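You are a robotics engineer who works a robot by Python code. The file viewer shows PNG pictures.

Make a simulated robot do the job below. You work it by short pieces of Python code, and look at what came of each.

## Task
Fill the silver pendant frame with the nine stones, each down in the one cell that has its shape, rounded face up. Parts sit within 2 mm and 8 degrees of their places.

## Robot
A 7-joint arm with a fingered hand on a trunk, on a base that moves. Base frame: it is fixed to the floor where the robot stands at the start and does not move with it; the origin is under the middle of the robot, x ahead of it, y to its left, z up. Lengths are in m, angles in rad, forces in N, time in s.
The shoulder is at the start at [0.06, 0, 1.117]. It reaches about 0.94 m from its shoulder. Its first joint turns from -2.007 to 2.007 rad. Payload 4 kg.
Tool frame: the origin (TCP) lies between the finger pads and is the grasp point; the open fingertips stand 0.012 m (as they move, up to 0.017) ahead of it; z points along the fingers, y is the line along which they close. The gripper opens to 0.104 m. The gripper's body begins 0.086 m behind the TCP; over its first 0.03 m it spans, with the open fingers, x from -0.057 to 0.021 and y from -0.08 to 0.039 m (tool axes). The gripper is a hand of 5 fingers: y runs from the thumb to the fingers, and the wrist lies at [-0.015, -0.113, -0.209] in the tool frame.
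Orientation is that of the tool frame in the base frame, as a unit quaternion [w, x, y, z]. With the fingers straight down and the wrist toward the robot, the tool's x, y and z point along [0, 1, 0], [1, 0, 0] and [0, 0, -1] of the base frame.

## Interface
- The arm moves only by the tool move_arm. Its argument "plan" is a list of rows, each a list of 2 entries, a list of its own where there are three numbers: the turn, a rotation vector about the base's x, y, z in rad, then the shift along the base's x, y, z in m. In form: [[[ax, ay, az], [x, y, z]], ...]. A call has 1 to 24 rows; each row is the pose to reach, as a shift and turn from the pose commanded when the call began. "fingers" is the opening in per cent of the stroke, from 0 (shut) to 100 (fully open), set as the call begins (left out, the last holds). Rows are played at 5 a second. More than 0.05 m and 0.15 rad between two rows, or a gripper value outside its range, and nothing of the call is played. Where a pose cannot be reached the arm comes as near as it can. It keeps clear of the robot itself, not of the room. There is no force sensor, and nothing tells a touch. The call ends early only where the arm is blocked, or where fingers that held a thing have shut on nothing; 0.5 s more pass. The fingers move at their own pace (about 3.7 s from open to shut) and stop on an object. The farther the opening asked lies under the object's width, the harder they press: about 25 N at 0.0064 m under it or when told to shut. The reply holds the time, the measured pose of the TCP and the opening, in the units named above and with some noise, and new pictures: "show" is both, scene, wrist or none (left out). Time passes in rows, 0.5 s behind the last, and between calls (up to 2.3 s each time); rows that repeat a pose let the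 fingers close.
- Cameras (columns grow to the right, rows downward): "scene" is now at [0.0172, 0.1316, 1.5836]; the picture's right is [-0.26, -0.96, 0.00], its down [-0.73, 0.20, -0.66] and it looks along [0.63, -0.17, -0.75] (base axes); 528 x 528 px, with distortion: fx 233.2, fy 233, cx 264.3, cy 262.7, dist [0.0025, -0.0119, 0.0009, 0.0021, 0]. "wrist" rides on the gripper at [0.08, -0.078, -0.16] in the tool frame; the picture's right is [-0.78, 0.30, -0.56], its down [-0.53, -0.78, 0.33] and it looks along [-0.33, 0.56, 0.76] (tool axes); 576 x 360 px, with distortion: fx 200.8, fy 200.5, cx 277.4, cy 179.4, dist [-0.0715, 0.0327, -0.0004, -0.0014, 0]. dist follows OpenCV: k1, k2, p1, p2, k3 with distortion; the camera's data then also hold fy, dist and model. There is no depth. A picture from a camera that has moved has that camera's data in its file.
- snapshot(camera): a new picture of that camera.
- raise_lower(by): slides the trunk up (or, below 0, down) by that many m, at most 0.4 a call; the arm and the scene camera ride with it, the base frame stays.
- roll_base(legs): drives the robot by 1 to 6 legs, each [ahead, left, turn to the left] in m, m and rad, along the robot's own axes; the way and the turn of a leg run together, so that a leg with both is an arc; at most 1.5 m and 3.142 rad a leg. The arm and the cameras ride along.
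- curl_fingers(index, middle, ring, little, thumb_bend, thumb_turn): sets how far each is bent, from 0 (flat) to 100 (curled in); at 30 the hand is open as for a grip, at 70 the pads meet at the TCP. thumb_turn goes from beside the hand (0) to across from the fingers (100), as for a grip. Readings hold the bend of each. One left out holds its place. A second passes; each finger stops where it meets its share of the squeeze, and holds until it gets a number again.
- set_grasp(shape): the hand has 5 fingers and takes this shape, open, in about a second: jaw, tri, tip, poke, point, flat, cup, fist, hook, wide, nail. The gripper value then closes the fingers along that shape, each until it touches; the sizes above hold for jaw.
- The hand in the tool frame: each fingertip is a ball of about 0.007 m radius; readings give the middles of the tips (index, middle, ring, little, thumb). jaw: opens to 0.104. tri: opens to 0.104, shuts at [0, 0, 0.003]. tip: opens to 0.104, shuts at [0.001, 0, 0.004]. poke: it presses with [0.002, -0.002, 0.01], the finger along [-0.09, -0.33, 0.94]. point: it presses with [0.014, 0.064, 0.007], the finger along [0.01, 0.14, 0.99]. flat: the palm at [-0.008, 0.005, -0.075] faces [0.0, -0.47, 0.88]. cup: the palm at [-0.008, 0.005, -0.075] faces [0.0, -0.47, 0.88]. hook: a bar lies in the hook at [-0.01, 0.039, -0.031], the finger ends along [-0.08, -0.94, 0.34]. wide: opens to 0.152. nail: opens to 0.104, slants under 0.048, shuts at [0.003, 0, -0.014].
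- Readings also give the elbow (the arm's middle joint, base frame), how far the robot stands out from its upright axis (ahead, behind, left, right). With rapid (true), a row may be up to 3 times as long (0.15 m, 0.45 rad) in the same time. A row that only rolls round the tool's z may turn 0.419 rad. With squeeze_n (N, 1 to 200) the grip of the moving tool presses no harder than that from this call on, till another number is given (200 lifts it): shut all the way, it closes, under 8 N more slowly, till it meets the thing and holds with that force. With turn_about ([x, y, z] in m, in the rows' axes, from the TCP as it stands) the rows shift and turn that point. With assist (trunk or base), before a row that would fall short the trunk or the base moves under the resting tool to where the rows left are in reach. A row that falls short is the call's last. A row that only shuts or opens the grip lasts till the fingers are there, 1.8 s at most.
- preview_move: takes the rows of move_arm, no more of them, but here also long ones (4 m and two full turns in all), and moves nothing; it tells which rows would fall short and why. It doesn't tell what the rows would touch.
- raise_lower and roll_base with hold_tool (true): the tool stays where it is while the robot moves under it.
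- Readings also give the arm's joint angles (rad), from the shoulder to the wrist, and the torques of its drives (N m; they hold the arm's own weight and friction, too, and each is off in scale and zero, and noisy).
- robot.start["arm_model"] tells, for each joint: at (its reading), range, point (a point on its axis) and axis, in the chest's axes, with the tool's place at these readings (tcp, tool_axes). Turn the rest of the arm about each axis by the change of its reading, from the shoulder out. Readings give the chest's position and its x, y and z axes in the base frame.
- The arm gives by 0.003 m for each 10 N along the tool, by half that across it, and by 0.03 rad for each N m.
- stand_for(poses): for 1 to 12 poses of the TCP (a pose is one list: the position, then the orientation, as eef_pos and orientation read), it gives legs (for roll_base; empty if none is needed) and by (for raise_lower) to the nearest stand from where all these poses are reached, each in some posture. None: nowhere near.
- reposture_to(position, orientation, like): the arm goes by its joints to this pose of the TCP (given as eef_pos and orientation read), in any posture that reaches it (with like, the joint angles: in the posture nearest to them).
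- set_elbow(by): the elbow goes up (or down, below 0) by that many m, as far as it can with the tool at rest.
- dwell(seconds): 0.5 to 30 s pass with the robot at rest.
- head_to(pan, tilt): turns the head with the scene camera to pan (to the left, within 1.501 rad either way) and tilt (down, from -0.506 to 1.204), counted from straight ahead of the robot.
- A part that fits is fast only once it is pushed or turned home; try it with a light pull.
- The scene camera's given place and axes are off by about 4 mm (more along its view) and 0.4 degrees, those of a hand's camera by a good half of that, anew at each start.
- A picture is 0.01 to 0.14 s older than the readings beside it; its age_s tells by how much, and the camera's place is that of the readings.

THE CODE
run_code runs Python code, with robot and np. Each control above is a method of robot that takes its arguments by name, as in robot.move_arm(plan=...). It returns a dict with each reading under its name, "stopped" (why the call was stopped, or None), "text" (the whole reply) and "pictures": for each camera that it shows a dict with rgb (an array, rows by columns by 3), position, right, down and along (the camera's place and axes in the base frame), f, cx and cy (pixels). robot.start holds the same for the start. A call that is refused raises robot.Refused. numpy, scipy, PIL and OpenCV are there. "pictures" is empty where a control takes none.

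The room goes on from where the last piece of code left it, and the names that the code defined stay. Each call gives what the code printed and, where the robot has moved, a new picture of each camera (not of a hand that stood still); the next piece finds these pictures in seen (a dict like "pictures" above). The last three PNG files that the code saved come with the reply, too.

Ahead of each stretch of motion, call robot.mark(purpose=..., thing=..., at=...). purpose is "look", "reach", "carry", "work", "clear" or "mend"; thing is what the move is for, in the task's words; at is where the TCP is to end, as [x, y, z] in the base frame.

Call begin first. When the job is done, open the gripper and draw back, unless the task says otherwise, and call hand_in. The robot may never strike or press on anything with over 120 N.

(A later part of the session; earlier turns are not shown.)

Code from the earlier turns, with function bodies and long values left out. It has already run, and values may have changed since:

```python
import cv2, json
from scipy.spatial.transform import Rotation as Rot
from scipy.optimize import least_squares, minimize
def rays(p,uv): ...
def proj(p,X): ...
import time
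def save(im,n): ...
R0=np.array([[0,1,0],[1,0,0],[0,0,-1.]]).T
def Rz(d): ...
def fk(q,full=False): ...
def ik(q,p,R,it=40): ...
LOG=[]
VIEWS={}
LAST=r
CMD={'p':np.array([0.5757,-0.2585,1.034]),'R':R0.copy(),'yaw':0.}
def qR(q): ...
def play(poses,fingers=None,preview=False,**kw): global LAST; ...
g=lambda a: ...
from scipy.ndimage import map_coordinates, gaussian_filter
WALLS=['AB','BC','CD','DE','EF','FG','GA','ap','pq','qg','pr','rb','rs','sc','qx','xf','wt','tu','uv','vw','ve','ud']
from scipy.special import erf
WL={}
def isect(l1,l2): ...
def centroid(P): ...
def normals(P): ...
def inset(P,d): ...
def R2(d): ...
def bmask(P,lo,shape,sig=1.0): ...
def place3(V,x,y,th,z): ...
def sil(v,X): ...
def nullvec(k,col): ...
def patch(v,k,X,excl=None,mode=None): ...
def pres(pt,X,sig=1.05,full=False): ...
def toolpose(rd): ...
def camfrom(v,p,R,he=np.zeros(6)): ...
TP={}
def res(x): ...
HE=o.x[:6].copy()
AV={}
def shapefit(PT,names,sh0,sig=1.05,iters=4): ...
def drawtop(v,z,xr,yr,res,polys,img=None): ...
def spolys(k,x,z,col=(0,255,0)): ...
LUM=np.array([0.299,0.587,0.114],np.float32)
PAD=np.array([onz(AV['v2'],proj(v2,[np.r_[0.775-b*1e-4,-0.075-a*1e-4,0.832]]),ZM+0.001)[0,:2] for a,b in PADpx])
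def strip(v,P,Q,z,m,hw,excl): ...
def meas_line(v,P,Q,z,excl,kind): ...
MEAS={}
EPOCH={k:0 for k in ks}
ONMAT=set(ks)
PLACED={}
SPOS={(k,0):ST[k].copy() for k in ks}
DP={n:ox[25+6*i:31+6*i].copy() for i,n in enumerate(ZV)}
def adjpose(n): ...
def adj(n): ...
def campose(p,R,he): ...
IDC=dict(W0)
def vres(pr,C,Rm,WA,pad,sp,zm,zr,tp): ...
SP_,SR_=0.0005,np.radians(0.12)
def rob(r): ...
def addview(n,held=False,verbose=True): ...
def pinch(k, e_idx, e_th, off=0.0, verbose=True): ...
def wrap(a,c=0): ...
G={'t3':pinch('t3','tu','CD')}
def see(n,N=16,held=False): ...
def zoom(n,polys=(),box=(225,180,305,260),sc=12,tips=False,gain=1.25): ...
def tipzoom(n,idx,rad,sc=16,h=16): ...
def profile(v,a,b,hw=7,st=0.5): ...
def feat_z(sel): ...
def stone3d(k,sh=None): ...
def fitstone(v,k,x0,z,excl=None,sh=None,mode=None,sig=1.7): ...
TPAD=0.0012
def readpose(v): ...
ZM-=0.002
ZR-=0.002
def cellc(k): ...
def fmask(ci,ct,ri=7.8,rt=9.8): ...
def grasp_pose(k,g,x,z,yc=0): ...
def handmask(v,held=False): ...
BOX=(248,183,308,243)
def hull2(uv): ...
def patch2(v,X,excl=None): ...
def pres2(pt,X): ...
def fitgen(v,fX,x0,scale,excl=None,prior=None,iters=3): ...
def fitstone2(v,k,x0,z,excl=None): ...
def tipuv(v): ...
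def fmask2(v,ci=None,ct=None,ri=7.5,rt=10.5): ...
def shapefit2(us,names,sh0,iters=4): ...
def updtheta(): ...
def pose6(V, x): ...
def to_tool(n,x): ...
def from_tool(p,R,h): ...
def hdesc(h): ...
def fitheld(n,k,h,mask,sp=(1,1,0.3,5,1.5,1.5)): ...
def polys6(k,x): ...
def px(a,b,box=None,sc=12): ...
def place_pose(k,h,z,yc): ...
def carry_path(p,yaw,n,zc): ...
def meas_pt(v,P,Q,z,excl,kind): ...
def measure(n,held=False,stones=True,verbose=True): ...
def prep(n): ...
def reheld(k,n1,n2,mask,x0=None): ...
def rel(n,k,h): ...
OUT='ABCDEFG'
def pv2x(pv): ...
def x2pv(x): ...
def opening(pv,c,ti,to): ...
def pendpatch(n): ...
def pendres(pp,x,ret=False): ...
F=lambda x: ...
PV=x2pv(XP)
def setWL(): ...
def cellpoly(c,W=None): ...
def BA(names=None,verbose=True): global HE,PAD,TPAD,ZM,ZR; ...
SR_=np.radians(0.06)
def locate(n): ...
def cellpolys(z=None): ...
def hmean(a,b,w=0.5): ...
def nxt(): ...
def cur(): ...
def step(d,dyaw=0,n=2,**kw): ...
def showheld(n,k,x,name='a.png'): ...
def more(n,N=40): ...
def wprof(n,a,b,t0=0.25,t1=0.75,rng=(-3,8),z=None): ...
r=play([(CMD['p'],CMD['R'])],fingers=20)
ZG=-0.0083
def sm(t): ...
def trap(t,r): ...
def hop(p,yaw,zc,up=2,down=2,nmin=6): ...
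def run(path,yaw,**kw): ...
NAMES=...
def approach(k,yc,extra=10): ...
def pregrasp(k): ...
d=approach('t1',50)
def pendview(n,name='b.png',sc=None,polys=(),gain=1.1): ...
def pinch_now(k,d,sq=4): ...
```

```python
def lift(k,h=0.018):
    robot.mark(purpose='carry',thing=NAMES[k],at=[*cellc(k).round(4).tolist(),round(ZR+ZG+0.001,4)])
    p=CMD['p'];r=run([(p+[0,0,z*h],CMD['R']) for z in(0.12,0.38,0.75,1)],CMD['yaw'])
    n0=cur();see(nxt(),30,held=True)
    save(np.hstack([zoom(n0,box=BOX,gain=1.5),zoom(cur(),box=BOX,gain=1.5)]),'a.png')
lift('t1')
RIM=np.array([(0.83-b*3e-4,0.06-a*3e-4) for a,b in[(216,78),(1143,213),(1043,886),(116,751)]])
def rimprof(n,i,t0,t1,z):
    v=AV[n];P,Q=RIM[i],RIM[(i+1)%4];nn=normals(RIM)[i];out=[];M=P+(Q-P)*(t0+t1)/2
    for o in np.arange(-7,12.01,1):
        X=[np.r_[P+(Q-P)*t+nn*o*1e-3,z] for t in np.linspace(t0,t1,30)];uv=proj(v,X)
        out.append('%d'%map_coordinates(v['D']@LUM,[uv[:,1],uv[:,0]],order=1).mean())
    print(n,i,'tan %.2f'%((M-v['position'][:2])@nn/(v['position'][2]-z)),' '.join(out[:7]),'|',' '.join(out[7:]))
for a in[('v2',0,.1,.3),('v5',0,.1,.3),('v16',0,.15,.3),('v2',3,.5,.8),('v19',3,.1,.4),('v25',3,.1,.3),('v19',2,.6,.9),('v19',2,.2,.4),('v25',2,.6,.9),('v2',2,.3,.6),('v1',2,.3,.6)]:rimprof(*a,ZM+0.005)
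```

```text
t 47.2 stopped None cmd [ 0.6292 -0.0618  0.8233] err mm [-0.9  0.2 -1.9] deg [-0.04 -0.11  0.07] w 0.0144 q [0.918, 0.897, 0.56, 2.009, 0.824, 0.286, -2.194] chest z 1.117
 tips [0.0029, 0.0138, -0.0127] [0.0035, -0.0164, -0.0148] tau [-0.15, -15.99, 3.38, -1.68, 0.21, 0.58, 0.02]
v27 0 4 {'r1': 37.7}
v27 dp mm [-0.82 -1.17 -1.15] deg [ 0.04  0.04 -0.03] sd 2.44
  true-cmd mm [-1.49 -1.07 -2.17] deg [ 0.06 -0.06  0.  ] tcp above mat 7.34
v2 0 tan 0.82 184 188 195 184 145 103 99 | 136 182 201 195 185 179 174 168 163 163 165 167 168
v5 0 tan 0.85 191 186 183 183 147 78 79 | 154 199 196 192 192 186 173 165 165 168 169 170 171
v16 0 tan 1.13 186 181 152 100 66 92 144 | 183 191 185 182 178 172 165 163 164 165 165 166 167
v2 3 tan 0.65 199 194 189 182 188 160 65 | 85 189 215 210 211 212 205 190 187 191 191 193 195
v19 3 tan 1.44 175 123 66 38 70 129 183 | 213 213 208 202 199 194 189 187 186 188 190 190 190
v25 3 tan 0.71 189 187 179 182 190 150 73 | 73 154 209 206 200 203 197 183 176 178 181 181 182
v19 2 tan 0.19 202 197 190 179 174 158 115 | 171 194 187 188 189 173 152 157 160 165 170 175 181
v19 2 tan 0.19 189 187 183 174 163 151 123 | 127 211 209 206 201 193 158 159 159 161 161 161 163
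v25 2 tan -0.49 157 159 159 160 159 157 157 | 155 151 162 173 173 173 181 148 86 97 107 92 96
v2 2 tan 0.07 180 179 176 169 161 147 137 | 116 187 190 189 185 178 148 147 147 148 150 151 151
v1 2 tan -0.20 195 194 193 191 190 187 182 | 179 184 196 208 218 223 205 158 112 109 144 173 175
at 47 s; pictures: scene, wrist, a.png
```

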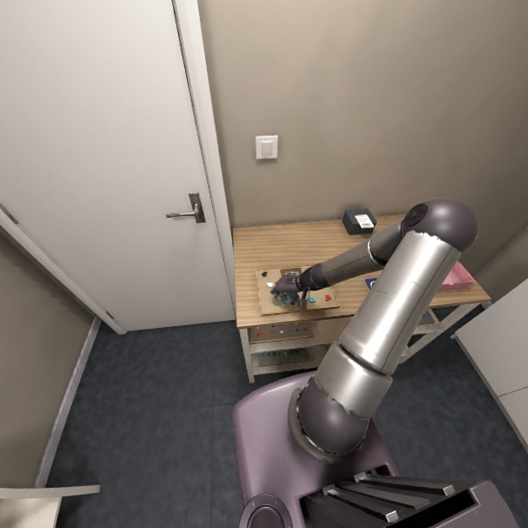

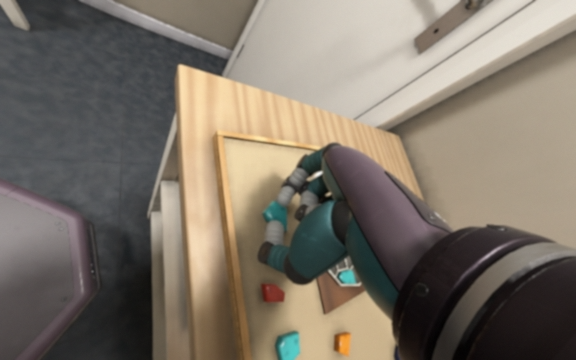

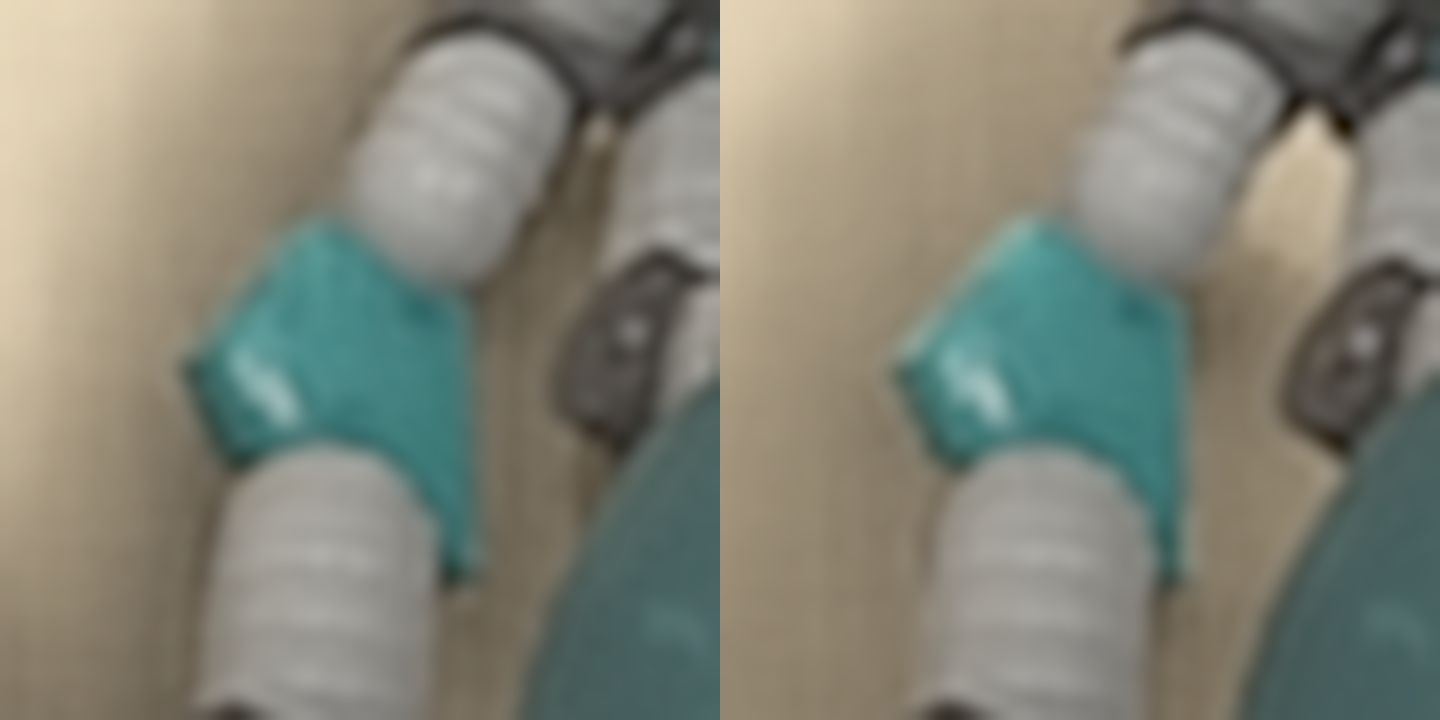

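```python
HANDP=np.array([(330,141),(576,141),(576,360),(392,360),(389,322),(362,292),(347,260),(302,287),(289,280),(287,243),(297,222),(301,210),(298,190),(290,172),(302,152)])
_f2=fmask2
def fmask2(v,ci=None,ct=None,ri=7.5,rt=10.5):
    if v['read']['shape']!='nail':return _f2(v,ci,ct,ri,rt)
    uv=tipuv(v);ci=uv[0] if ci is None else np.array(ci);ct=uv[1] if ct is None else np.array(ct)
    m=np.zeros((360*4,576*4),np.uint8);q=lambda a:tuple(int(round((t+.5)*4-.5)) for t in a)
    cv2.fillPoly(m,[HANDP*4],1);cv2.line(m,q(ci),q((300,168)),1,int(ri*8));cv2.line(m,q(ct),q(ct+[-5,28]),1,int(rt*8));cv2.line(m,q(ct+[-7,24]),q((295,268)),1,104)
    return m[2::4,2::4]>0
ZRIM=ZM+0.0028;WRIM=0.006;RIM=inset(RIM,-0.001)
def meas_rim(v,i,P,Q,ex):
    nn=normals(RIM)[i];tn=((P+Q)/2-v['position'][:2])@nn/(v['position'][2]-ZRIM)
    if -0.2<tn<0.15:return None
    outer=tn<0
    if outer:P=P+nn*WRIM;Q=Q+nn*WRIM
    S=strip(v,P,Q,ZRIM,0.,0.0045+(0 if outer else 0.002*tn),ex)
    if S is None:return None
    I,a,b,d,n,L=S;M=(P+Q)/2;sgn=np.sign(n@nn);b=b*sgn;k=(b<4.5)&((b>-4)|(not outer));k&=(b<3)|(not outer);I,a,b=I[k],a[k],b[k]
    if len(I)<15:return None
    uv=proj(v,[np.r_[M,ZRIM],np.r_[M+d*1e-3,ZRIM],np.r_[M+n*1e-3,ZRIM]]);e=uv[1]-uv[0];j=uv[2]-uv[0];sg=0.95/(abs(j[0]*e[1]-j[1]*e[0])/np.linalg.norm(e))
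    offs=np.arange(-2.5,2.51,0.25);E=[];C=[];Ph=lambda t:0.5+0.5*erf(t/sg/1.414)
    for o in offs:
        A=np.c_[Ph(b-o),np.ones_like(a),a] if outer else np.c_[Ph(b-o+3*tn)-Ph(b-o),Ph(b-o),np.ones_like(a),a]
        co=np.linalg.lstsq(A,I,rcond=None)[0];E.append(np.mean((A@co-I)**2) if co[0]<0 else 1e5);C.append(-co[0])
    E=np.array(E);j=int(E.argmin())
    if j in(0,len(E)-1) or max(E[j-1],E[j+1])>9e4 or C[j]<25 or np.sqrt(E[j])>0.12*C[j]:return None
    o=offs[j]+0.125*(E[j-1]-E[j+1])/(E[j-1]-2*E[j]+E[j+1])
    return i,outer,proj(v,[np.r_[M+nn*o*1e-3,ZRIM]])
_measure=measure
def measure(n,held=False,stones=True,verbose=True):
    _measure(n,held,stones,False);v=AV[n];M=MEAS[n];M['r']=[];ex=fmask2(v,ri=9,rt=12).astype(np.uint8)
    if v['read']['shape']!='nail':ex|=handmask(v,True).astype(np.uint8);ex[140:200,270:335]=1
    cv2.circle(ex,(280,210),26,1,-1)
    for k,e in VIEWS[n]['ctx']['mat']:
        X=place3(stone3d(k),*SPOS[k,e],ZM)
        if ((X-v['position'])@v['along']).min()>0.04:cv2.fillPoly(ex,[np.clip(sil(v,X),-999,999).round().astype(np.int32)],1)
    for i in range(4):
        P,Q=RIM[i],RIM[(i+1)%4];ts=np.linspace(0.04,0.96,13 if i%2==0 else 10)
        for a,b in zip(ts[:-1],ts[1:]):
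            u=meas_rim(v,i,P+(Q-P)*a,P+(Q-P)*b,ex>0)
            if u is not None:M['r'].append(u)
    if verbose:print(n,len(M['w']),len(M['p']),len(M['r']),{k[0]:round(float(a[1]),1) for k,a in M['s'].items()})
_prep=prep
def prep(n):
    o=_prep(n);L=MEAS[n].get('r',[]);o['ri']=np.array([a[0] for a in L],int);o['ro']=np.array([a[1] for a in L],float);o['rr']=rays(IDC,np.concatenate([a[2] for a in L])) if L else np.zeros((0,3));return o
_vres=vres
def vres(pr,C,Rm,WA,pad,sp,zm,zr,tp,rim=None):
    rim,zrim,wr=rim or (RIM,ZRIM,WRIM)
    w=pr['rr']@Rm.T;t=(zrim-C[2])/w[:,2];X=C[:2]+w[:,:2]*t[:,None];sc=np.maximum(t*pr['rr'][:,2]/200.*np.sqrt(1/abs(w[:,2])),0.0007)
    return np.r_[_vres(pr,C,Rm,WA,pad,sp,zm,zr,tp),(((X-rim[pr['ri']])*normals(rim)[pr['ri']]).sum(1)-wr*pr['ro'])/sc/0.25]
def BA(names=None,verbose=True):
    global HE,ZM,ZR,TPAD,PAD,RIM,ZRIM,WRIM
    names=names or list(MEAS);prs=[prep(n) for n in names];WA0=np.array([WL[w] for w in WALLS]);c0=WA0.mean((0,1))
    sk=list(SPOS);ns=len(sk);ng=31+2*ns
    sim=lambda P,a:c0+a[:2]+(P-c0)@(np.eye(2)+np.array([[a[2],a[3]],[-a[3],a[2]]])/0.04)
    def un(x):
        return x[:6],x[6],x[7],x[8],sim(WA0,x[9:13]),PAD+x[13:21].reshape(4,2),{k:SPOS[k][:2]+x[31+2*i:33+2*i] for i,k in enumerate(sk)},(RIM+x[21:29].reshape(4,2),ZRIM+x[29],WRIM+x[30])
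    def fv(G,i,dd):
        he,zm,zr,tp,WA,pad,sp,rim=G;n=names[i]
        return np.r_[dd[:3]/SP_,dd[3:]/SR_,rob(vres(prs[i],*campose(TP[n][0]+dd[:3],Rot.from_rotvec(dd[3:]).as_matrix()@TP[n][1],he),WA,pad,sp,zm,zr,tp,rim))]
    def parts(x):
        G=un(x);return [np.r_[x[:3]/[0.002,0.002,0.0002],x[3:6]/np.radians(0.25),x[9:ng]/0.02]]+[fv(G,i,x[ng+6*i:ng+6*i+6]) for i in range(len(names))]
    f=lambda x:np.concatenate(parts(x))
    x=np.r_[HE,ZM,ZR,TPAD,np.zeros(22+2*ns),np.concatenate([DP[n] for n in names])]
    off=np.cumsum([0]+[len(a) for a in parts(x)])
    for it in range(5):
        r0=f(x);J=np.zeros((len(r0),len(x)))
        for j in range(ng):
            y=x.copy();y[j]+=1e-6;J[:,j]=(f(y)-r0)/1e-6
        for j in range(6):
            y=x.copy();y[ng+j::6]+=1e-6;dr=(f(y)-r0)/1e-6
            for i in range(len(names)):J[off[i+1]:off[i+2],ng+6*i+j]=dr[off[i+1]:off[i+2]]
        H=J.T@J;dx=-np.linalg.solve(H,J.T@r0);x+=dx
        if abs(dx).max()<5e-5:break
    P_=parts(x)
    HE,ZM,ZR,TPAD,WA,PAD,sp,(RIM,ZRIM,WRIM)=un(x)
    for k in PV:PV[k]=sim(PV[k],x[9:13])
    setWL()
    for k in sk:SPOS[k][:2]=sp[k]
    for i,n in enumerate(names):DP[n]=x[ng+6*i:ng+6*i+6].copy();adj(n)
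    print('HE',(HE[:3]*1e3).round(2),np.degrees(HE[3:]).round(2),'ZM %.4f ridge +%.2f pad %.2f rim +%.2f w %.2f'%(ZM,(ZR-ZM)*1e3,TPAD*1e3,(ZRIM-ZM)*1e3,WRIM*1e3),'rms %.2f'%r0.std())
    if verbose:
        for i,n in enumerate(names):print(n,(DP[n][:3]*1e3).round(2),np.degrees(DP[n][3:]).round(2),'sd %.2f'%P_[i+1][6:].std(),'h %.2f'%((adjpose(n)[0][2]-ZM)*1e3))
def rob(r):return np.sign(r)*np.sqrt(4*np.log1p(r*r/4))
t0=time.time()
KEY=['v1','v2','v3','v5','v12','v14','v16','v17','v18','v19','v20','v23','v24','v25','v26','v27']
DP['v27']=np.zeros(6)
for it in range(2):
    for n in KEY:measure(n,verbose=it==1 and n in KEY[-4:])
    BA(KEY,verbose=it==1)
updtheta();print(time.time()-t0)
MASK=fmask2(AV['v26'],px(432,205),px(330,550),ri=6.5,rt=10.3)
H0,h2=reheld('t1','v26','v27',MASK);print('before closing',hdesc(to_tool('v26',np.r_[SPOS['t1',0][:2],ZM,SPOS['t1',0][2],0,0])))
```

```text
HE [-0.05  1.53  0.  ] [ 0.05 -0.13 -0.02] ZM 0.8130 ridge +4.56 pad 0.81 rim +1.95 w 18.79 rms 0.81
v24 13 8 11 {'black': 148.5, 'white': 175.2, 't1': -57.6, 'r1': 37.4, 't2': -76.9, 'or': -31.7}
v25 2 6 7 {'t1': -56.9, 'r1': 38.4}
v26 1 3 6 {'r1': 37.9}
v27 1 4 6 {'r1': 37.7, 'or': -32.1}
HE [-0.04  1.55  0.  ] [ 0.06 -0.14 -0.02] ZM 0.8130 ridge +4.55 pad 0.83 rim +1.91 w 7.73 rms 0.53
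v1 [-0.58 -0.24  0.54] [-0.05 -0.01  0.02] sd 0.54 h 221.64
v2 [-0.48 -0.09 -0.69] [-0.01  0.02  0.02] sd 0.44 h 78.74
v3 [ 0.2  -0.21  0.43] [ 0.   -0.02 -0.04] sd 0.38 h 34.00
v5 [-0.22  0.48 -0.31] [ 0.01 -0.02  0.06] sd 0.33 h 13.26
v12 [ 0.1  -0.5  -0.22] [-0.02  0.02 -0.03] sd 0.29 h 11.44
v14 [-0.29 -0.14 -0.4 ] [-0.01 -0.    0.  ] sd 0.31 h 26.98
v16 [1.15 0.55 0.69] [ 0.04 -0.03 -0.  ] sd 0.35 h -6.15
v17 [-0.32  0.25 -0.63] [-0.02  0.03  0.  ] sd 0.34 h -7.68
v18 [ 0.31  0.47 -0.6 ] [0.04 0.02 0.02] sd 0.30 h 7.43
v19 [-0.01 -0.21  0.56] [-0.01  0.   -0.01] sd 0.40 h 0.14
v20 [-0.88 -0.03 -0.51] [ 0.   -0.01 -0.01] sd 0.43 h -2.17
v23 [ 0.4  -0.05 -0.11] [ 0.02  0.01 -0.03] sd 0.45 h -2.41
v24 [-0.1   0.41  0.57] [ 0.02  0.02 -0.02] sd 0.46 h -3.15
v25 [ 0.51 -0.27  0.11] [-0.02 -0.    0.02] sd 2.00 h -6.30
v26 [-0.3   0.05  0.01] [ 0.   -0.01 -0.01] sd 2.08 h -7.29
v27 [ 0.62 -0.37  0.6 ] [-0.02 -0.    0.02] sd 1.88 h 9.79
12.2637357711792
v26 on mat [  -1.9     2.66    7.29 -104.94   -0.01    0.02] sd 0.58
v27 held [  -2.19    3.22    7.26 -106.55   -0.39   -0.67] sd 0.60 [0.11 0.1  0.1  0.58 0.48 0.45]
before closing [  -2.71    3.07    7.29 -104.9    -0.01    0.02]
at 47 s; pictures: none, as the robot has not moved
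```

```python
def rob(r):return np.sign(r)*np.sqrt(2*2.25*(np.sqrt(1+r*r/2.25)-1))
WRIM=0.006
for n in('v1','v25','v26','v27'):measure(n)
BA(KEY,verbose=False)
def resid(n):
    print(n,vres(prep(n),*campose(*adjpose(n),HE),np.array([WL[w] for w in WALLS]),PAD,SPOS,ZM,ZR,TPAD).round(1),'h %.2f'%((adjpose(n)[0][2]-ZM)*1e3))
for n in('v17','v25','v26','v27'):resid(n)
H0,h2=reheld('t1','v26','v27',MASK)
x,sd,se=fitstone2(AV['v25'],'t1',SPOS['t1',0],ZM,fmask2(AV['v25']));print('before closing',hdesc(to_tool('v26',np.r_[x[:2],ZM,x[2],0,0])))
x2=from_tool(*adjpose('v27'),h2)
save(np.hstack([zoom('v27',box=BOX,gain=1.5),zoom('v27',polys6('t1',x2),box=BOX,gain=1.5)]),'a.png')
M3=fmask2(AV['v17'],px(420,225),px(340,520),ri=6.5,rt=10.3);a,b=reheld('t3','v17','v18',M3);rel('v23','t3',hmean(a,b,0.6));
```

```text
v1 20 32 27 {'black': 146.4, 'white': 174.0, 't1': -56.9, 'r1': 38.3, 't2': -75.2, 'r2': -158.2, 'or': -35.3, 't3': -77.9, 'blue': -165.0}
v25 2 6 4 {'t1': -56.8, 'r1': 38.5}
v26 1 3 4 {'r1': 37.8}
v27 1 4 4 {'r1': 37.8, 'or': -32.0}
HE [-0.03  1.56  0.  ] [ 0.06 -0.14 -0.02] ZM 0.8130 ridge +4.55 pad 0.82 rim +1.87 w 6.00 rms 0.41
v17 [ 0.2 -0.2  0.2 -0.1 -0.4  0.1 -0.2 -0.2  0.1  0.1  0.6  0.7  0.1 -0.2 -0.1  0.  -0.3 -0.2  0.1 -0.   0.4 -0.4 -0.2 -0.2 -0.8 -0.1 -0.3  0.2  0.3  0.3  0.5  0.5  0.6  0.7 -0.3 -0.4 -0.3  0.3  0.1
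 -0.1  0.   0.1  0.2 -0.2 -0.3 -0.5  0.3  0.3  0.4  0.2 -0.6 -0.4 -0.2 -0.1  0.2 -0.1 -0.7 -0.1 -0.6 -0.2 -0.2 -0.1  0.   0.2  0.1 -0.1 -0.3  0.3  0.1  0.1  0.4  0.2  0.2  0.4  0.1  0.2  0.1 -0.4
  0.4 -0.3 -0.2  0.4 -0.3 -0.2 -0.1 -0.1 -0.  -0.1 -0.1  0.   0.2  0.1 -0.7 -1.   0.9  1.6  0.2  0.3  0.1 -0.4 -0.4  0.   0.1  0.2  0.1 -0.1 -0.1 -0.  -0.1 -0.1 -0.1] h -7.69
v25 [-0.7 -0.3  0.3  0.1 -0.   0.2  0.4  0.6  0.3  0.6 -0.2 -0.5 -0.1  0.   0.2  0.1] h -6.31
v26 [-0.5  0.1  0.3  0.3  0.7 -0.1  0.  -0.   0.1 -0.3] h -7.29
v27 [-0.5  0.2  0.3 -0.2  0.1 -0.2  0.2 -1.4  0.6  0.1 -0.  -0.1  0. ] h 9.80
v26 on mat [  -1.92    2.69    7.3  -104.82   -0.01    0.02] sd 0.59
v27 held [  -2.21    3.25    7.27 -106.47   -0.45   -0.73] sd 0.61 [0.11 0.09 0.1  0.57 0.48 0.45]
before closing [  -2.5     3.12    7.3  -104.27   -0.01    0.02]
v17 on mat [ -1.28   1.76   7.69 -69.42  -0.     0.02] sd 0.65
v18 held [ -1.59   2.09   7.67 -70.15  -0.07   0.32] sd 0.66 [0.12 0.13 0.1  0.7  0.47 0.49]
stone - cell [ 0.38  0.12  0.69  0.06 -0.09 -0.08]
at 47 s; pictures: a.png
```

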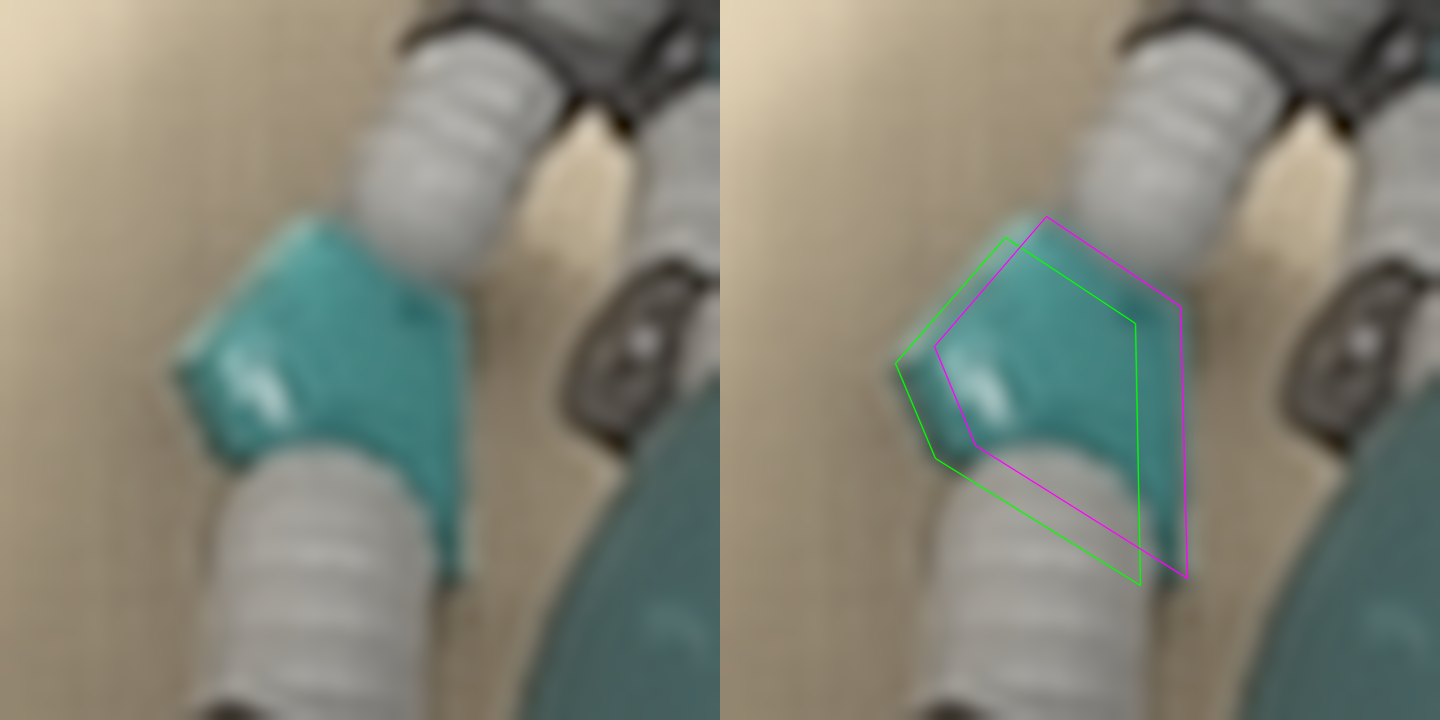

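```python
ZG=-0.0076
HELD={'t1':hmean(H0,h2,0.7)}
def carry(k,yc,above=0.004,ff=(0.0012,0,0)):
    p,yaw=place_pose(k,HELD[k],ZR+above,yc)
    run(hop(p+ff,yaw,max(CMD['p'][2],ZM+0.012),up=0,down=1),yaw)
    see(nxt(),24,held=True);x,e=rel(cur(),k,HELD[k]);showheld(cur(),k,x);return e
e=carry('t1',105)
```

```text
t 49.8 stopped None cmd [ 0.7294 -0.1531  0.8143] err mm [-0.2 -2.   1.4] deg [0.   0.   0.01] w 0.0144 q [0.599, 1.222, 0.304, 1.042, 0.201, 1.337, -2.367] chest z 1.1165
 tips [0.0029, 0.0138, -0.0127] [0.0035, -0.0164, -0.0148] tau [-0.15, -22.61, 2.09, -5.55, 0.56, 0.63, -0.02]
v28 18 10 5 {'r1': 37.1, 't2': -76.0, 'r2': -158.3, 'or': -30.5}
v28 dp mm [-0.32  0.81  0.38] deg [ 0.06  0.03 -0.07] sd 1.39
  true-cmd mm [-0.9  -1.    1.45] deg [ 0.15  0.05 -0.14] tcp above mat 2.72
stone - cell [ 0.3  -1.02  5.45 -0.14  0.72 -0.12]
at 50 s; pictures: scene, wrist, a.png
```

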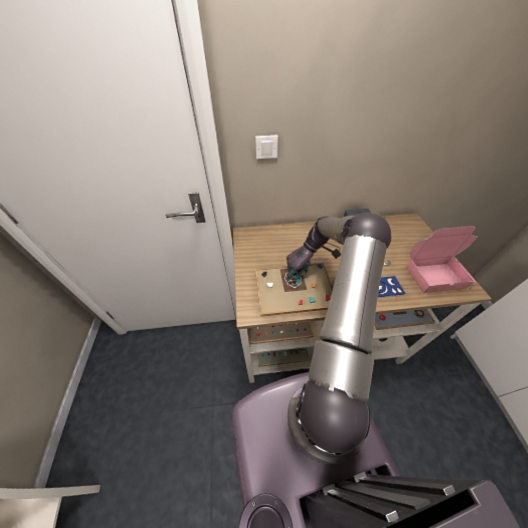

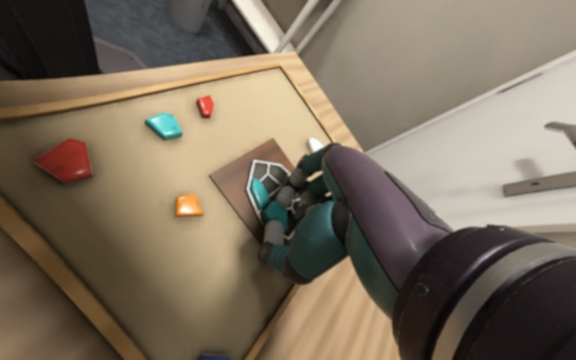

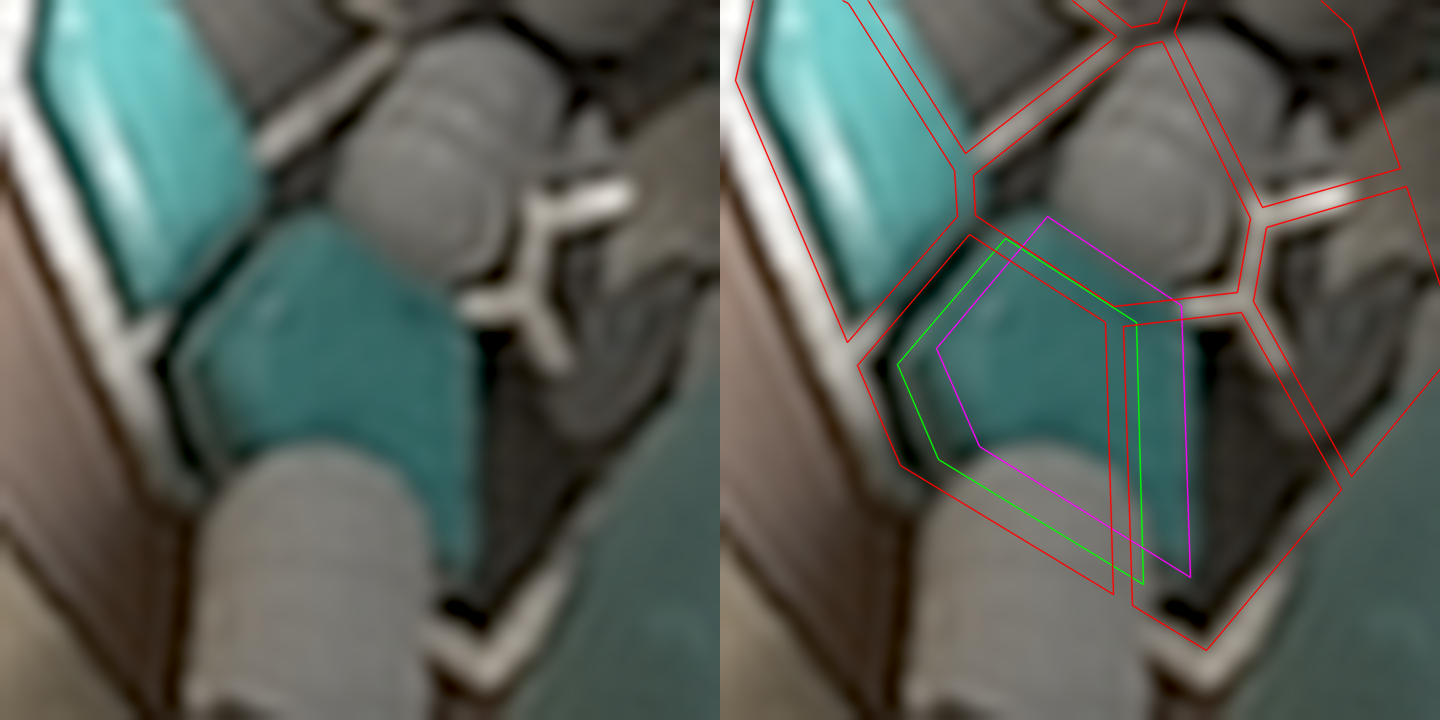

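```python
def key(n=None):
    n=n or cur()
    if n not in KEY:KEY.append(n)
    BA(KEY,verbose=False);measure(n,verbose=False);BA(KEY,verbose=False);updtheta();resid(n)
key()
H0,h2=reheld('t1','v26','v27',MASK);HELD={'t1':hmean(H0,h2,0.7)}
x,e=rel(cur(),'t1',HELD['t1'])
def lower(k,e,z,extra=(0,0),n=3):
    step([-e[0]+extra[0],-e[1]+extra[1],z-e[2]],-e[3] if abs(e[3])>0.4 else 0,n=n)
    see(nxt(),24,held=True);x,e=rel(cur(),k,HELD[k]);showheld(cur(),k,x);return e
e=lower('t1',e,1.5)
```

```text
HE [-0.16  1.7   0.  ] [ 0.05 -0.14  0.01] ZM 0.8128 ridge +4.93 pad 0.88 rim +2.01 w 6.00 rms 0.47
HE [-0.22  1.77  0.  ] [ 0.06 -0.14  0.04] ZM 0.8128 ridge +5.07 pad 0.93 rim +2.05 w 6.00 rms 0.49
v28 [-0.6  0.4  0.7  0.4  1.7  1.6  1.   1.   0.5 -0.  -0.9 -0.5  0.7  0.7  0.4  1.   1.  -0.   4.9  4.6  3.9 -2.8 -2.7 -3.  -3.2 -2.7 -2.9 -2.6 -2.5 -0.1  0.  -1.1 -0.2 -2.3  0.3 -0.1 -0.2 -0.5  2.2
  0.1 -0.3 -0.1 -0.6 -0.2] h 2.93
v26 on mat [  -1.62    2.28    7.04 -104.71    0.      0.02] sd 0.60
v27 held [  -1.92    2.85    7.02 -106.39   -0.51   -0.77] sd 0.62 [0.11 0.09 0.1  0.57 0.48 0.45]
stone - cell [ 0.57 -0.53  4.87  0.01  0.73 -0.16]
t 50.8 stopped None cmd [ 0.7288 -0.1526  0.8109] err mm [0.2 0.9 1.7] deg [ 0.27 -0.31  0.01] w 0.0144 q [0.599, 1.225, 0.305, 1.047, 0.201, 1.328, -2.367] chest z 1.1166
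 tips [0.0029, 0.0138, -0.0127] [0.0035, -0.0164, -0.0148] tau [-0.06, -21.12, 2.09, -4.94, 0.38, 0.41, -0.01]
v29 16 14 5 {'r1': 37.1, 't2': -76.2, 'r2': -158.0, 'or': -30.2}
v29 dp mm [-0.32 -0.47  0.31] deg [-0.03  0.06 -0.01] sd 1.53
  true-cmd mm [-1.11  0.01  1.67] deg [ 0.14 -0.15 -0.11] tcp above mat -0.15
stone - cell [-0.31  1.14  1.79 -0.02  0.75 -0.34]
at 51 s; pictures: scene, wrist, a.png
```

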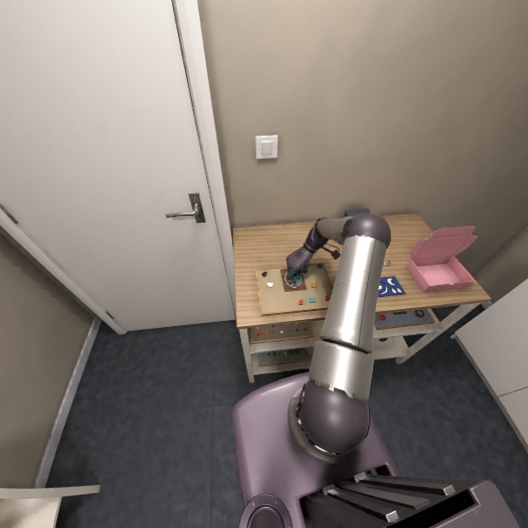

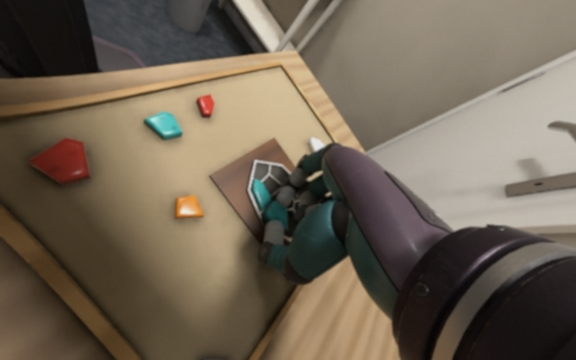

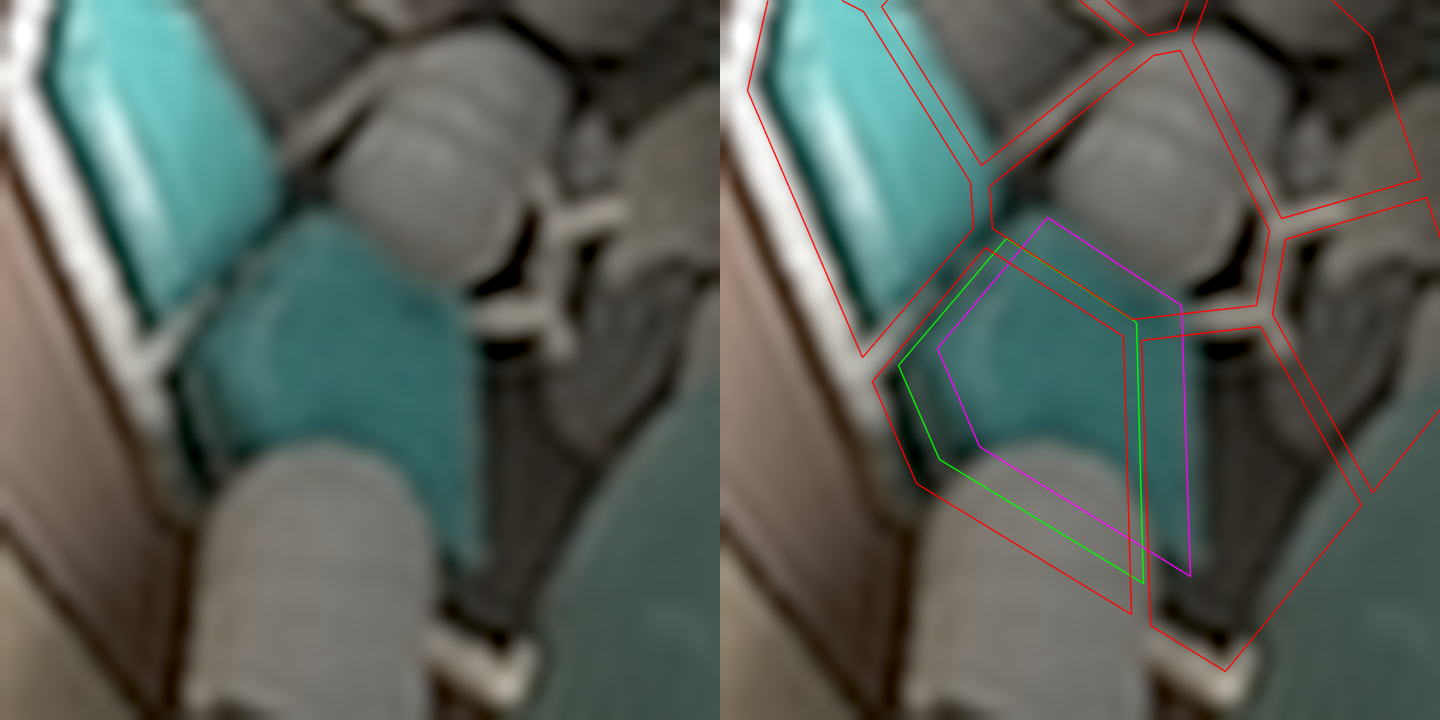

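```python
def pendshift(n):
    pr=prep(n);WA=np.array([WL[w] for w in WALLS]);c0=WA.mean((0,1))
    def f(d):
        T=lambda P,a:c0+a[:2]+(P-c0)@R2(a[2]*1e3).T
        return np.r_[d[:3]/0.0006,d[3:6]/np.radians(0.07),d[6:]/0.01,rob(vres(pr,*campose(TP[n][0]+d[:3],Rot.from_rotvec(d[3:6]).as_matrix()@TP[n][1],HE),T(WA,d[6:9]),T(PAD,d[9:12]),SPOS,ZM,ZR,TPAD))]
    o=least_squares(f,np.r_[DP[n],np.zeros(6)],x_scale=1e-3);print(n,'pendant',(o.x[6:9]*1e3).round(2),'pad',(o.x[9:]*1e3).round(2),'sd %.2f'%o.fun[12:].std())
for n in('v2','v3','v16','v18','v19','v20','v23','v24','v28','v29'):pendshift(n)
q=np.array(LOG[-2][2]['joint angles']);t,R=fk(q);q2,_=ik(q,t+LOG[-1][0]-LOG[-2][0],R);print(q2-q,np.array(LOG[-1][2]['joint angles'])-q)
t,Rt,ps,ax=fk(LAST['joint angles'],True);print('dtau per N x,y,z\n',-np.cross(ax,t-ps).T)
p,R=adjpose('v29');print('t3 in tool',((place3(stone3d('t3'),*cellc('t3'),0,ZR-0.003)[6:12]-p)@R*1e3).round(1))
B2=(200,130,315,250)
im=zoom('v29',cellpolys()+[(np.c_[PAD,np.full(4,ZM)],(0,0,255))],box=B2,gain=1.3,sc=10)
for w,u in MEAS['v29']['w']+MEAS['v29']['p']:cv2.circle(im,tuple(map(int,(u[0]-B2[:2]+.5)*10)),3,(0,0,255),-1)
save(im,'a.png')
```

```text
v2 pendant [ 0.06  0.07 -0.13] pad [-0.21  0.06  0.05] sd 0.43
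v3 pendant [ 0.11  0.09 -0.01] pad [-0.03  0.12 -0.05] sd 0.37
v16 pendant [-0.05 -0.02  0.02] pad [ 0.07 -0.04  0.  ] sd 0.34
v18 pendant [-0.01  0.02  0.04] pad [ 0.08 -0.01  0.03] sd 0.28
v19 pendant [-0.06 -0.18  0.09] pad [-0.06 -0.06  0.03] sd 0.38
v20 pendant [ 0.04 -0.15  0.16] pad [-0.07 -0.1  -0.08] sd 0.42
v23 pendant [-0.03  0.03  0.46] pad [-0.11 -0.1  -0.11] sd 0.42
v24 pendant [-0.08 -0.18  0.19] pad [-0.17 -0.2  -0.23] sd 0.45
v28 pendant [ 0.04  0.01 -0.03] pad [ 0.78 -1.1  -0.25] sd 0.63
v29 pendant [-0.2   0.01 -0.34] pad [ 0.6  -1.08 -0.16] sd 0.71
[-0.0003  0.0051 -0.0004  0.0013 -0.0004 -0.0059 -0.0022] [ 0.     0.003  0.001  0.005  0.    -0.009  0.   ]
dtau per N x,y,z
 [[ 0.1528  0.25   -0.2124  0.3656 -0.1078  0.1976  0.0373]
 [ 0.4958 -0.1708 -0.4036 -0.2545 -0.1872 -0.093  -0.002 ]
 [ 0.      0.4958 -0.1444  0.1745 -0.0719 -0.0889 -0.0089]]
t3 in tool [[12.9  8.6 -8.1]
 [17.2 -4.7 -8.2]
 [33.1  8.6 -8.2]
 [35.1 18.3 -8.2]
 [27.8 19.1 -8.2]
 [14.4 11.6 -8.1]]
at 51 s; pictures: a.png
```

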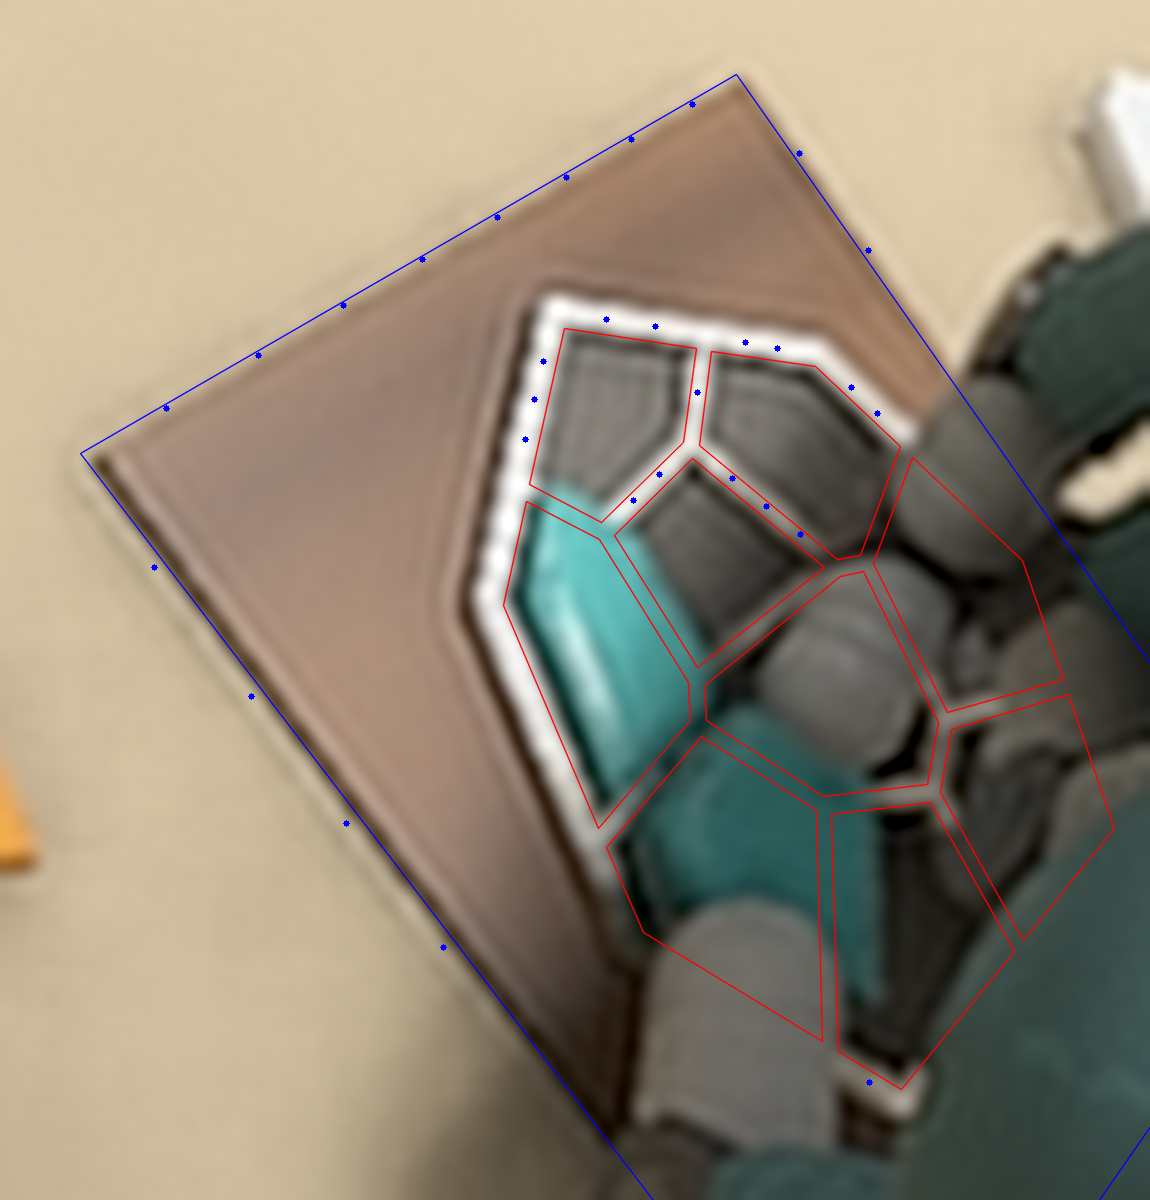

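```python
ZP0=-0.001
def vres(pr,C,Rm,WA,pad,sp,zm,zr,tp,rim=None):
    rim,zrim,zp0=rim or (RIM,ZRIM,ZP0)
    def hit(r,z):
        w=r@Rm.T;t=(z-C[2])/w[:,2];return C[:2]+w[:,:2]*t[:,None],t*r[:,2]/200.*np.sqrt(1/abs(w[:,2]))
    def dist(X,P,Q):
        d=Q-P;return ((X-P)[:,1]*d[:,0]-(X-P)[:,0]*d[:,1])/np.linalg.norm(d,axis=1)
    X,sc=hit(pr['wr'],zr);r1=dist(X,WA[pr['wi'],0],WA[pr['wi'],1])/sc/np.where(pr['wi']<7,0.2,0.15)
    pn=normals(pad);near=((C[:2]-pad)*pn).sum(1)>0
    X,sc=hit(pr['pr'],zm+zp0+tp*(~near[pr['pi']]));r2=dist(X,pad[pr['pi']],pad[(pr['pi']+1)%4])/sc/0.25
    X,sc=hit(pr['sr'],zm+0.003);r3=((X-np.array([sp[k][:2] for k in pr['sk']]).reshape(-1,2))/(np.maximum(sc,0.0008)*pr['ss'])[:,None]).ravel()
    X,sc=hit(pr['rr'],zrim);r4=(((X-rim[pr['ri']])*normals(rim)[pr['ri']]).sum(1)-0.006*pr['ro'])/np.maximum(sc,0.0007)/(0.25+2*pr['ro'])
    return np.r_[r1,r2,r3,r4]
_BA=BA
def BA(names=None,verbose=True):
    global WRIM,ZP0
    WRIM=ZP0;_BA(names,verbose);ZP0=WRIM;WRIM=0.006
key()
H0,h2=reheld('t1','v26','v27',MASK);HELD={'t1':hmean(H0,h2,0.7)}
a,b=reheld('t3','v17','v18',M3);rel('v23','t3',hmean(a,b,0.6))
x,e=rel(cur(),'t1',HELD['t1']);fitheld(cur(),'t1',HELD['t1'],MASK)
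wprof(cur(),'C','c');wprof(cur(),'c','s',0.1,0.6)
```

```text
HE [-0.19  1.73  0.  ] [ 0.04 -0.12  0.05] ZM 0.8129 ridge +4.96 pad 2.64 rim +2.00 w -1.80 rms 0.49
HE [-0.19  1.72  0.  ] [ 0.04 -0.12  0.04] ZM 0.8129 ridge +4.97 pad 2.63 rim +2.01 w -1.78 rms 0.49
v29 [ 0.1  0.4  0.2  0.2  1.5  1.3  0.6  0.4 -0.2 -0.9  0.1  0.2  0.8  0.9  0.8 -0.2  0.5  1.2  0.8  0.3  0.3 -0.2 -0.2 -0.3 -0.9 -1.  -0.8 -1.2 -0.2 -0.1  0.3 -1.2 -0.5 -0.5  0.9  0.   0.4  1.5 -0.2
 -0.3 -0.1 -0.4  0.3] h -0.37
v26 on mat [  -1.89    2.58    7.48 -104.84   -0.03    0.03] sd 0.59
v27 held [  -2.18    3.15    7.45 -106.48   -0.47   -0.72] sd 0.61 [0.11 0.09 0.1  0.57 0.48 0.45]
v17 on mat [ -1.08   1.5    7.55 -69.42   0.01   0.01] sd 0.65
v18 held [ -1.4    1.84   7.54 -70.14  -0.09   0.31] sd 0.66 [0.12 0.13 0.1  0.7  0.47 0.49]
stone - cell [ 0.69  0.23  0.23  0.07 -0.1  -0.09]
stone - cell [-0.22  0.74  2.1  -0.15  0.75 -0.35]
v29 held [  -2.14    2.55    7.49 -105.89   -0.76   -0.82] sd 1.15 [0.15 0.14 0.1  0.79 0.47 0.48]
Cc -3.0:22(-12) -2.5:20(-10) -2.0:28(-9) -1.5:40(-6) -1.0:52(-4) -0.5:60(-2) 0.0:62(0) 0.5:57(1) 1.0:43(2) 1.5:25(3) 2.0:10(4) 2.5:7(5) 3.0:14(7) 3.5:24(8) 4.0:31(10) 4.5:31(12) 5.0:28(14) 5.5:27(17) 6.0:29(20) 6.5:35(24) 7.0:41(28) 7.5:47(32) 8.0:52(36)
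cs -3.0:85(32) -2.5:73(32) -2.0:62(30) -1.5:61(26) -1.0:72(20) -0.5:84(15) 0.0:86(10) 0.5:72(8) 1.0:51(9) 1.5:35(12) 2.0:29(16) 2.5:33(20) 3.0:39(24) 3.5:43(25) 4.0:45(27) 4.5:46(28) 5.0:48(29) 5.5:50(29) 6.0:51(30) 6.5:50(31) 7.0:49(31) 7.5:48(32) 8.0:47(32)
at 51 s; pictures: none, as the robot has not moved
```

```python
e=lower('t1',e,0.4,extra=(0,-0.1))
wprof(cur(),'C','c')
```

```text
t 51.5 stopped None cmd [ 0.729  -0.1535  0.8092] err mm [0.1 1.8 2.9] deg [ 0.15 -0.21 -0.1 ] w 0.0149 q [0.599, 1.227, 0.305, 1.045, 0.201, 1.328, -2.367] chest z 1.1166
 tips [0.0027, 0.0139, -0.0138] [0.0035, -0.0164, -0.0148] tau [0.02, -20.17, 1.96, -4.59, 0.31, 0.14, -0.09]
v30 17 14 5 {'r1': 37.4, 't2': -76.2, 'r2': -158.0, 'or': -30.1}
v30 dp mm [-0.11 -0.51  0.38] deg [0.04 0.03 0.  ] sd 0.62
  true-cmd mm [-1.04  0.74  2.89] deg [ 0.14 -0.13 -0.15] tcp above mat -0.81
stone - cell [-0.17  0.65  1.67 -0.17  0.72 -0.32]
Cc -3.0:25(-12) -2.5:24(-11) -2.0:32(-9) -1.5:45(-6) -1.0:58(-4) -0.5:68(-1) 0.0:72(0) 0.5:66(1) 1.0:50(2) 1.5:29(2) 2.0:11(3) 2.5:5(4) 3.0:12(5) 3.5:23(7) 4.0:31(8) 4.5:32(10) 5.0:29(12) 5.5:26(15) 6.0:28(17) 6.5:33(21) 7.0:39(25) 7.5:44(29) 8.0:49(32)
at 52 s; pictures: scene, wrist, a.png
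```

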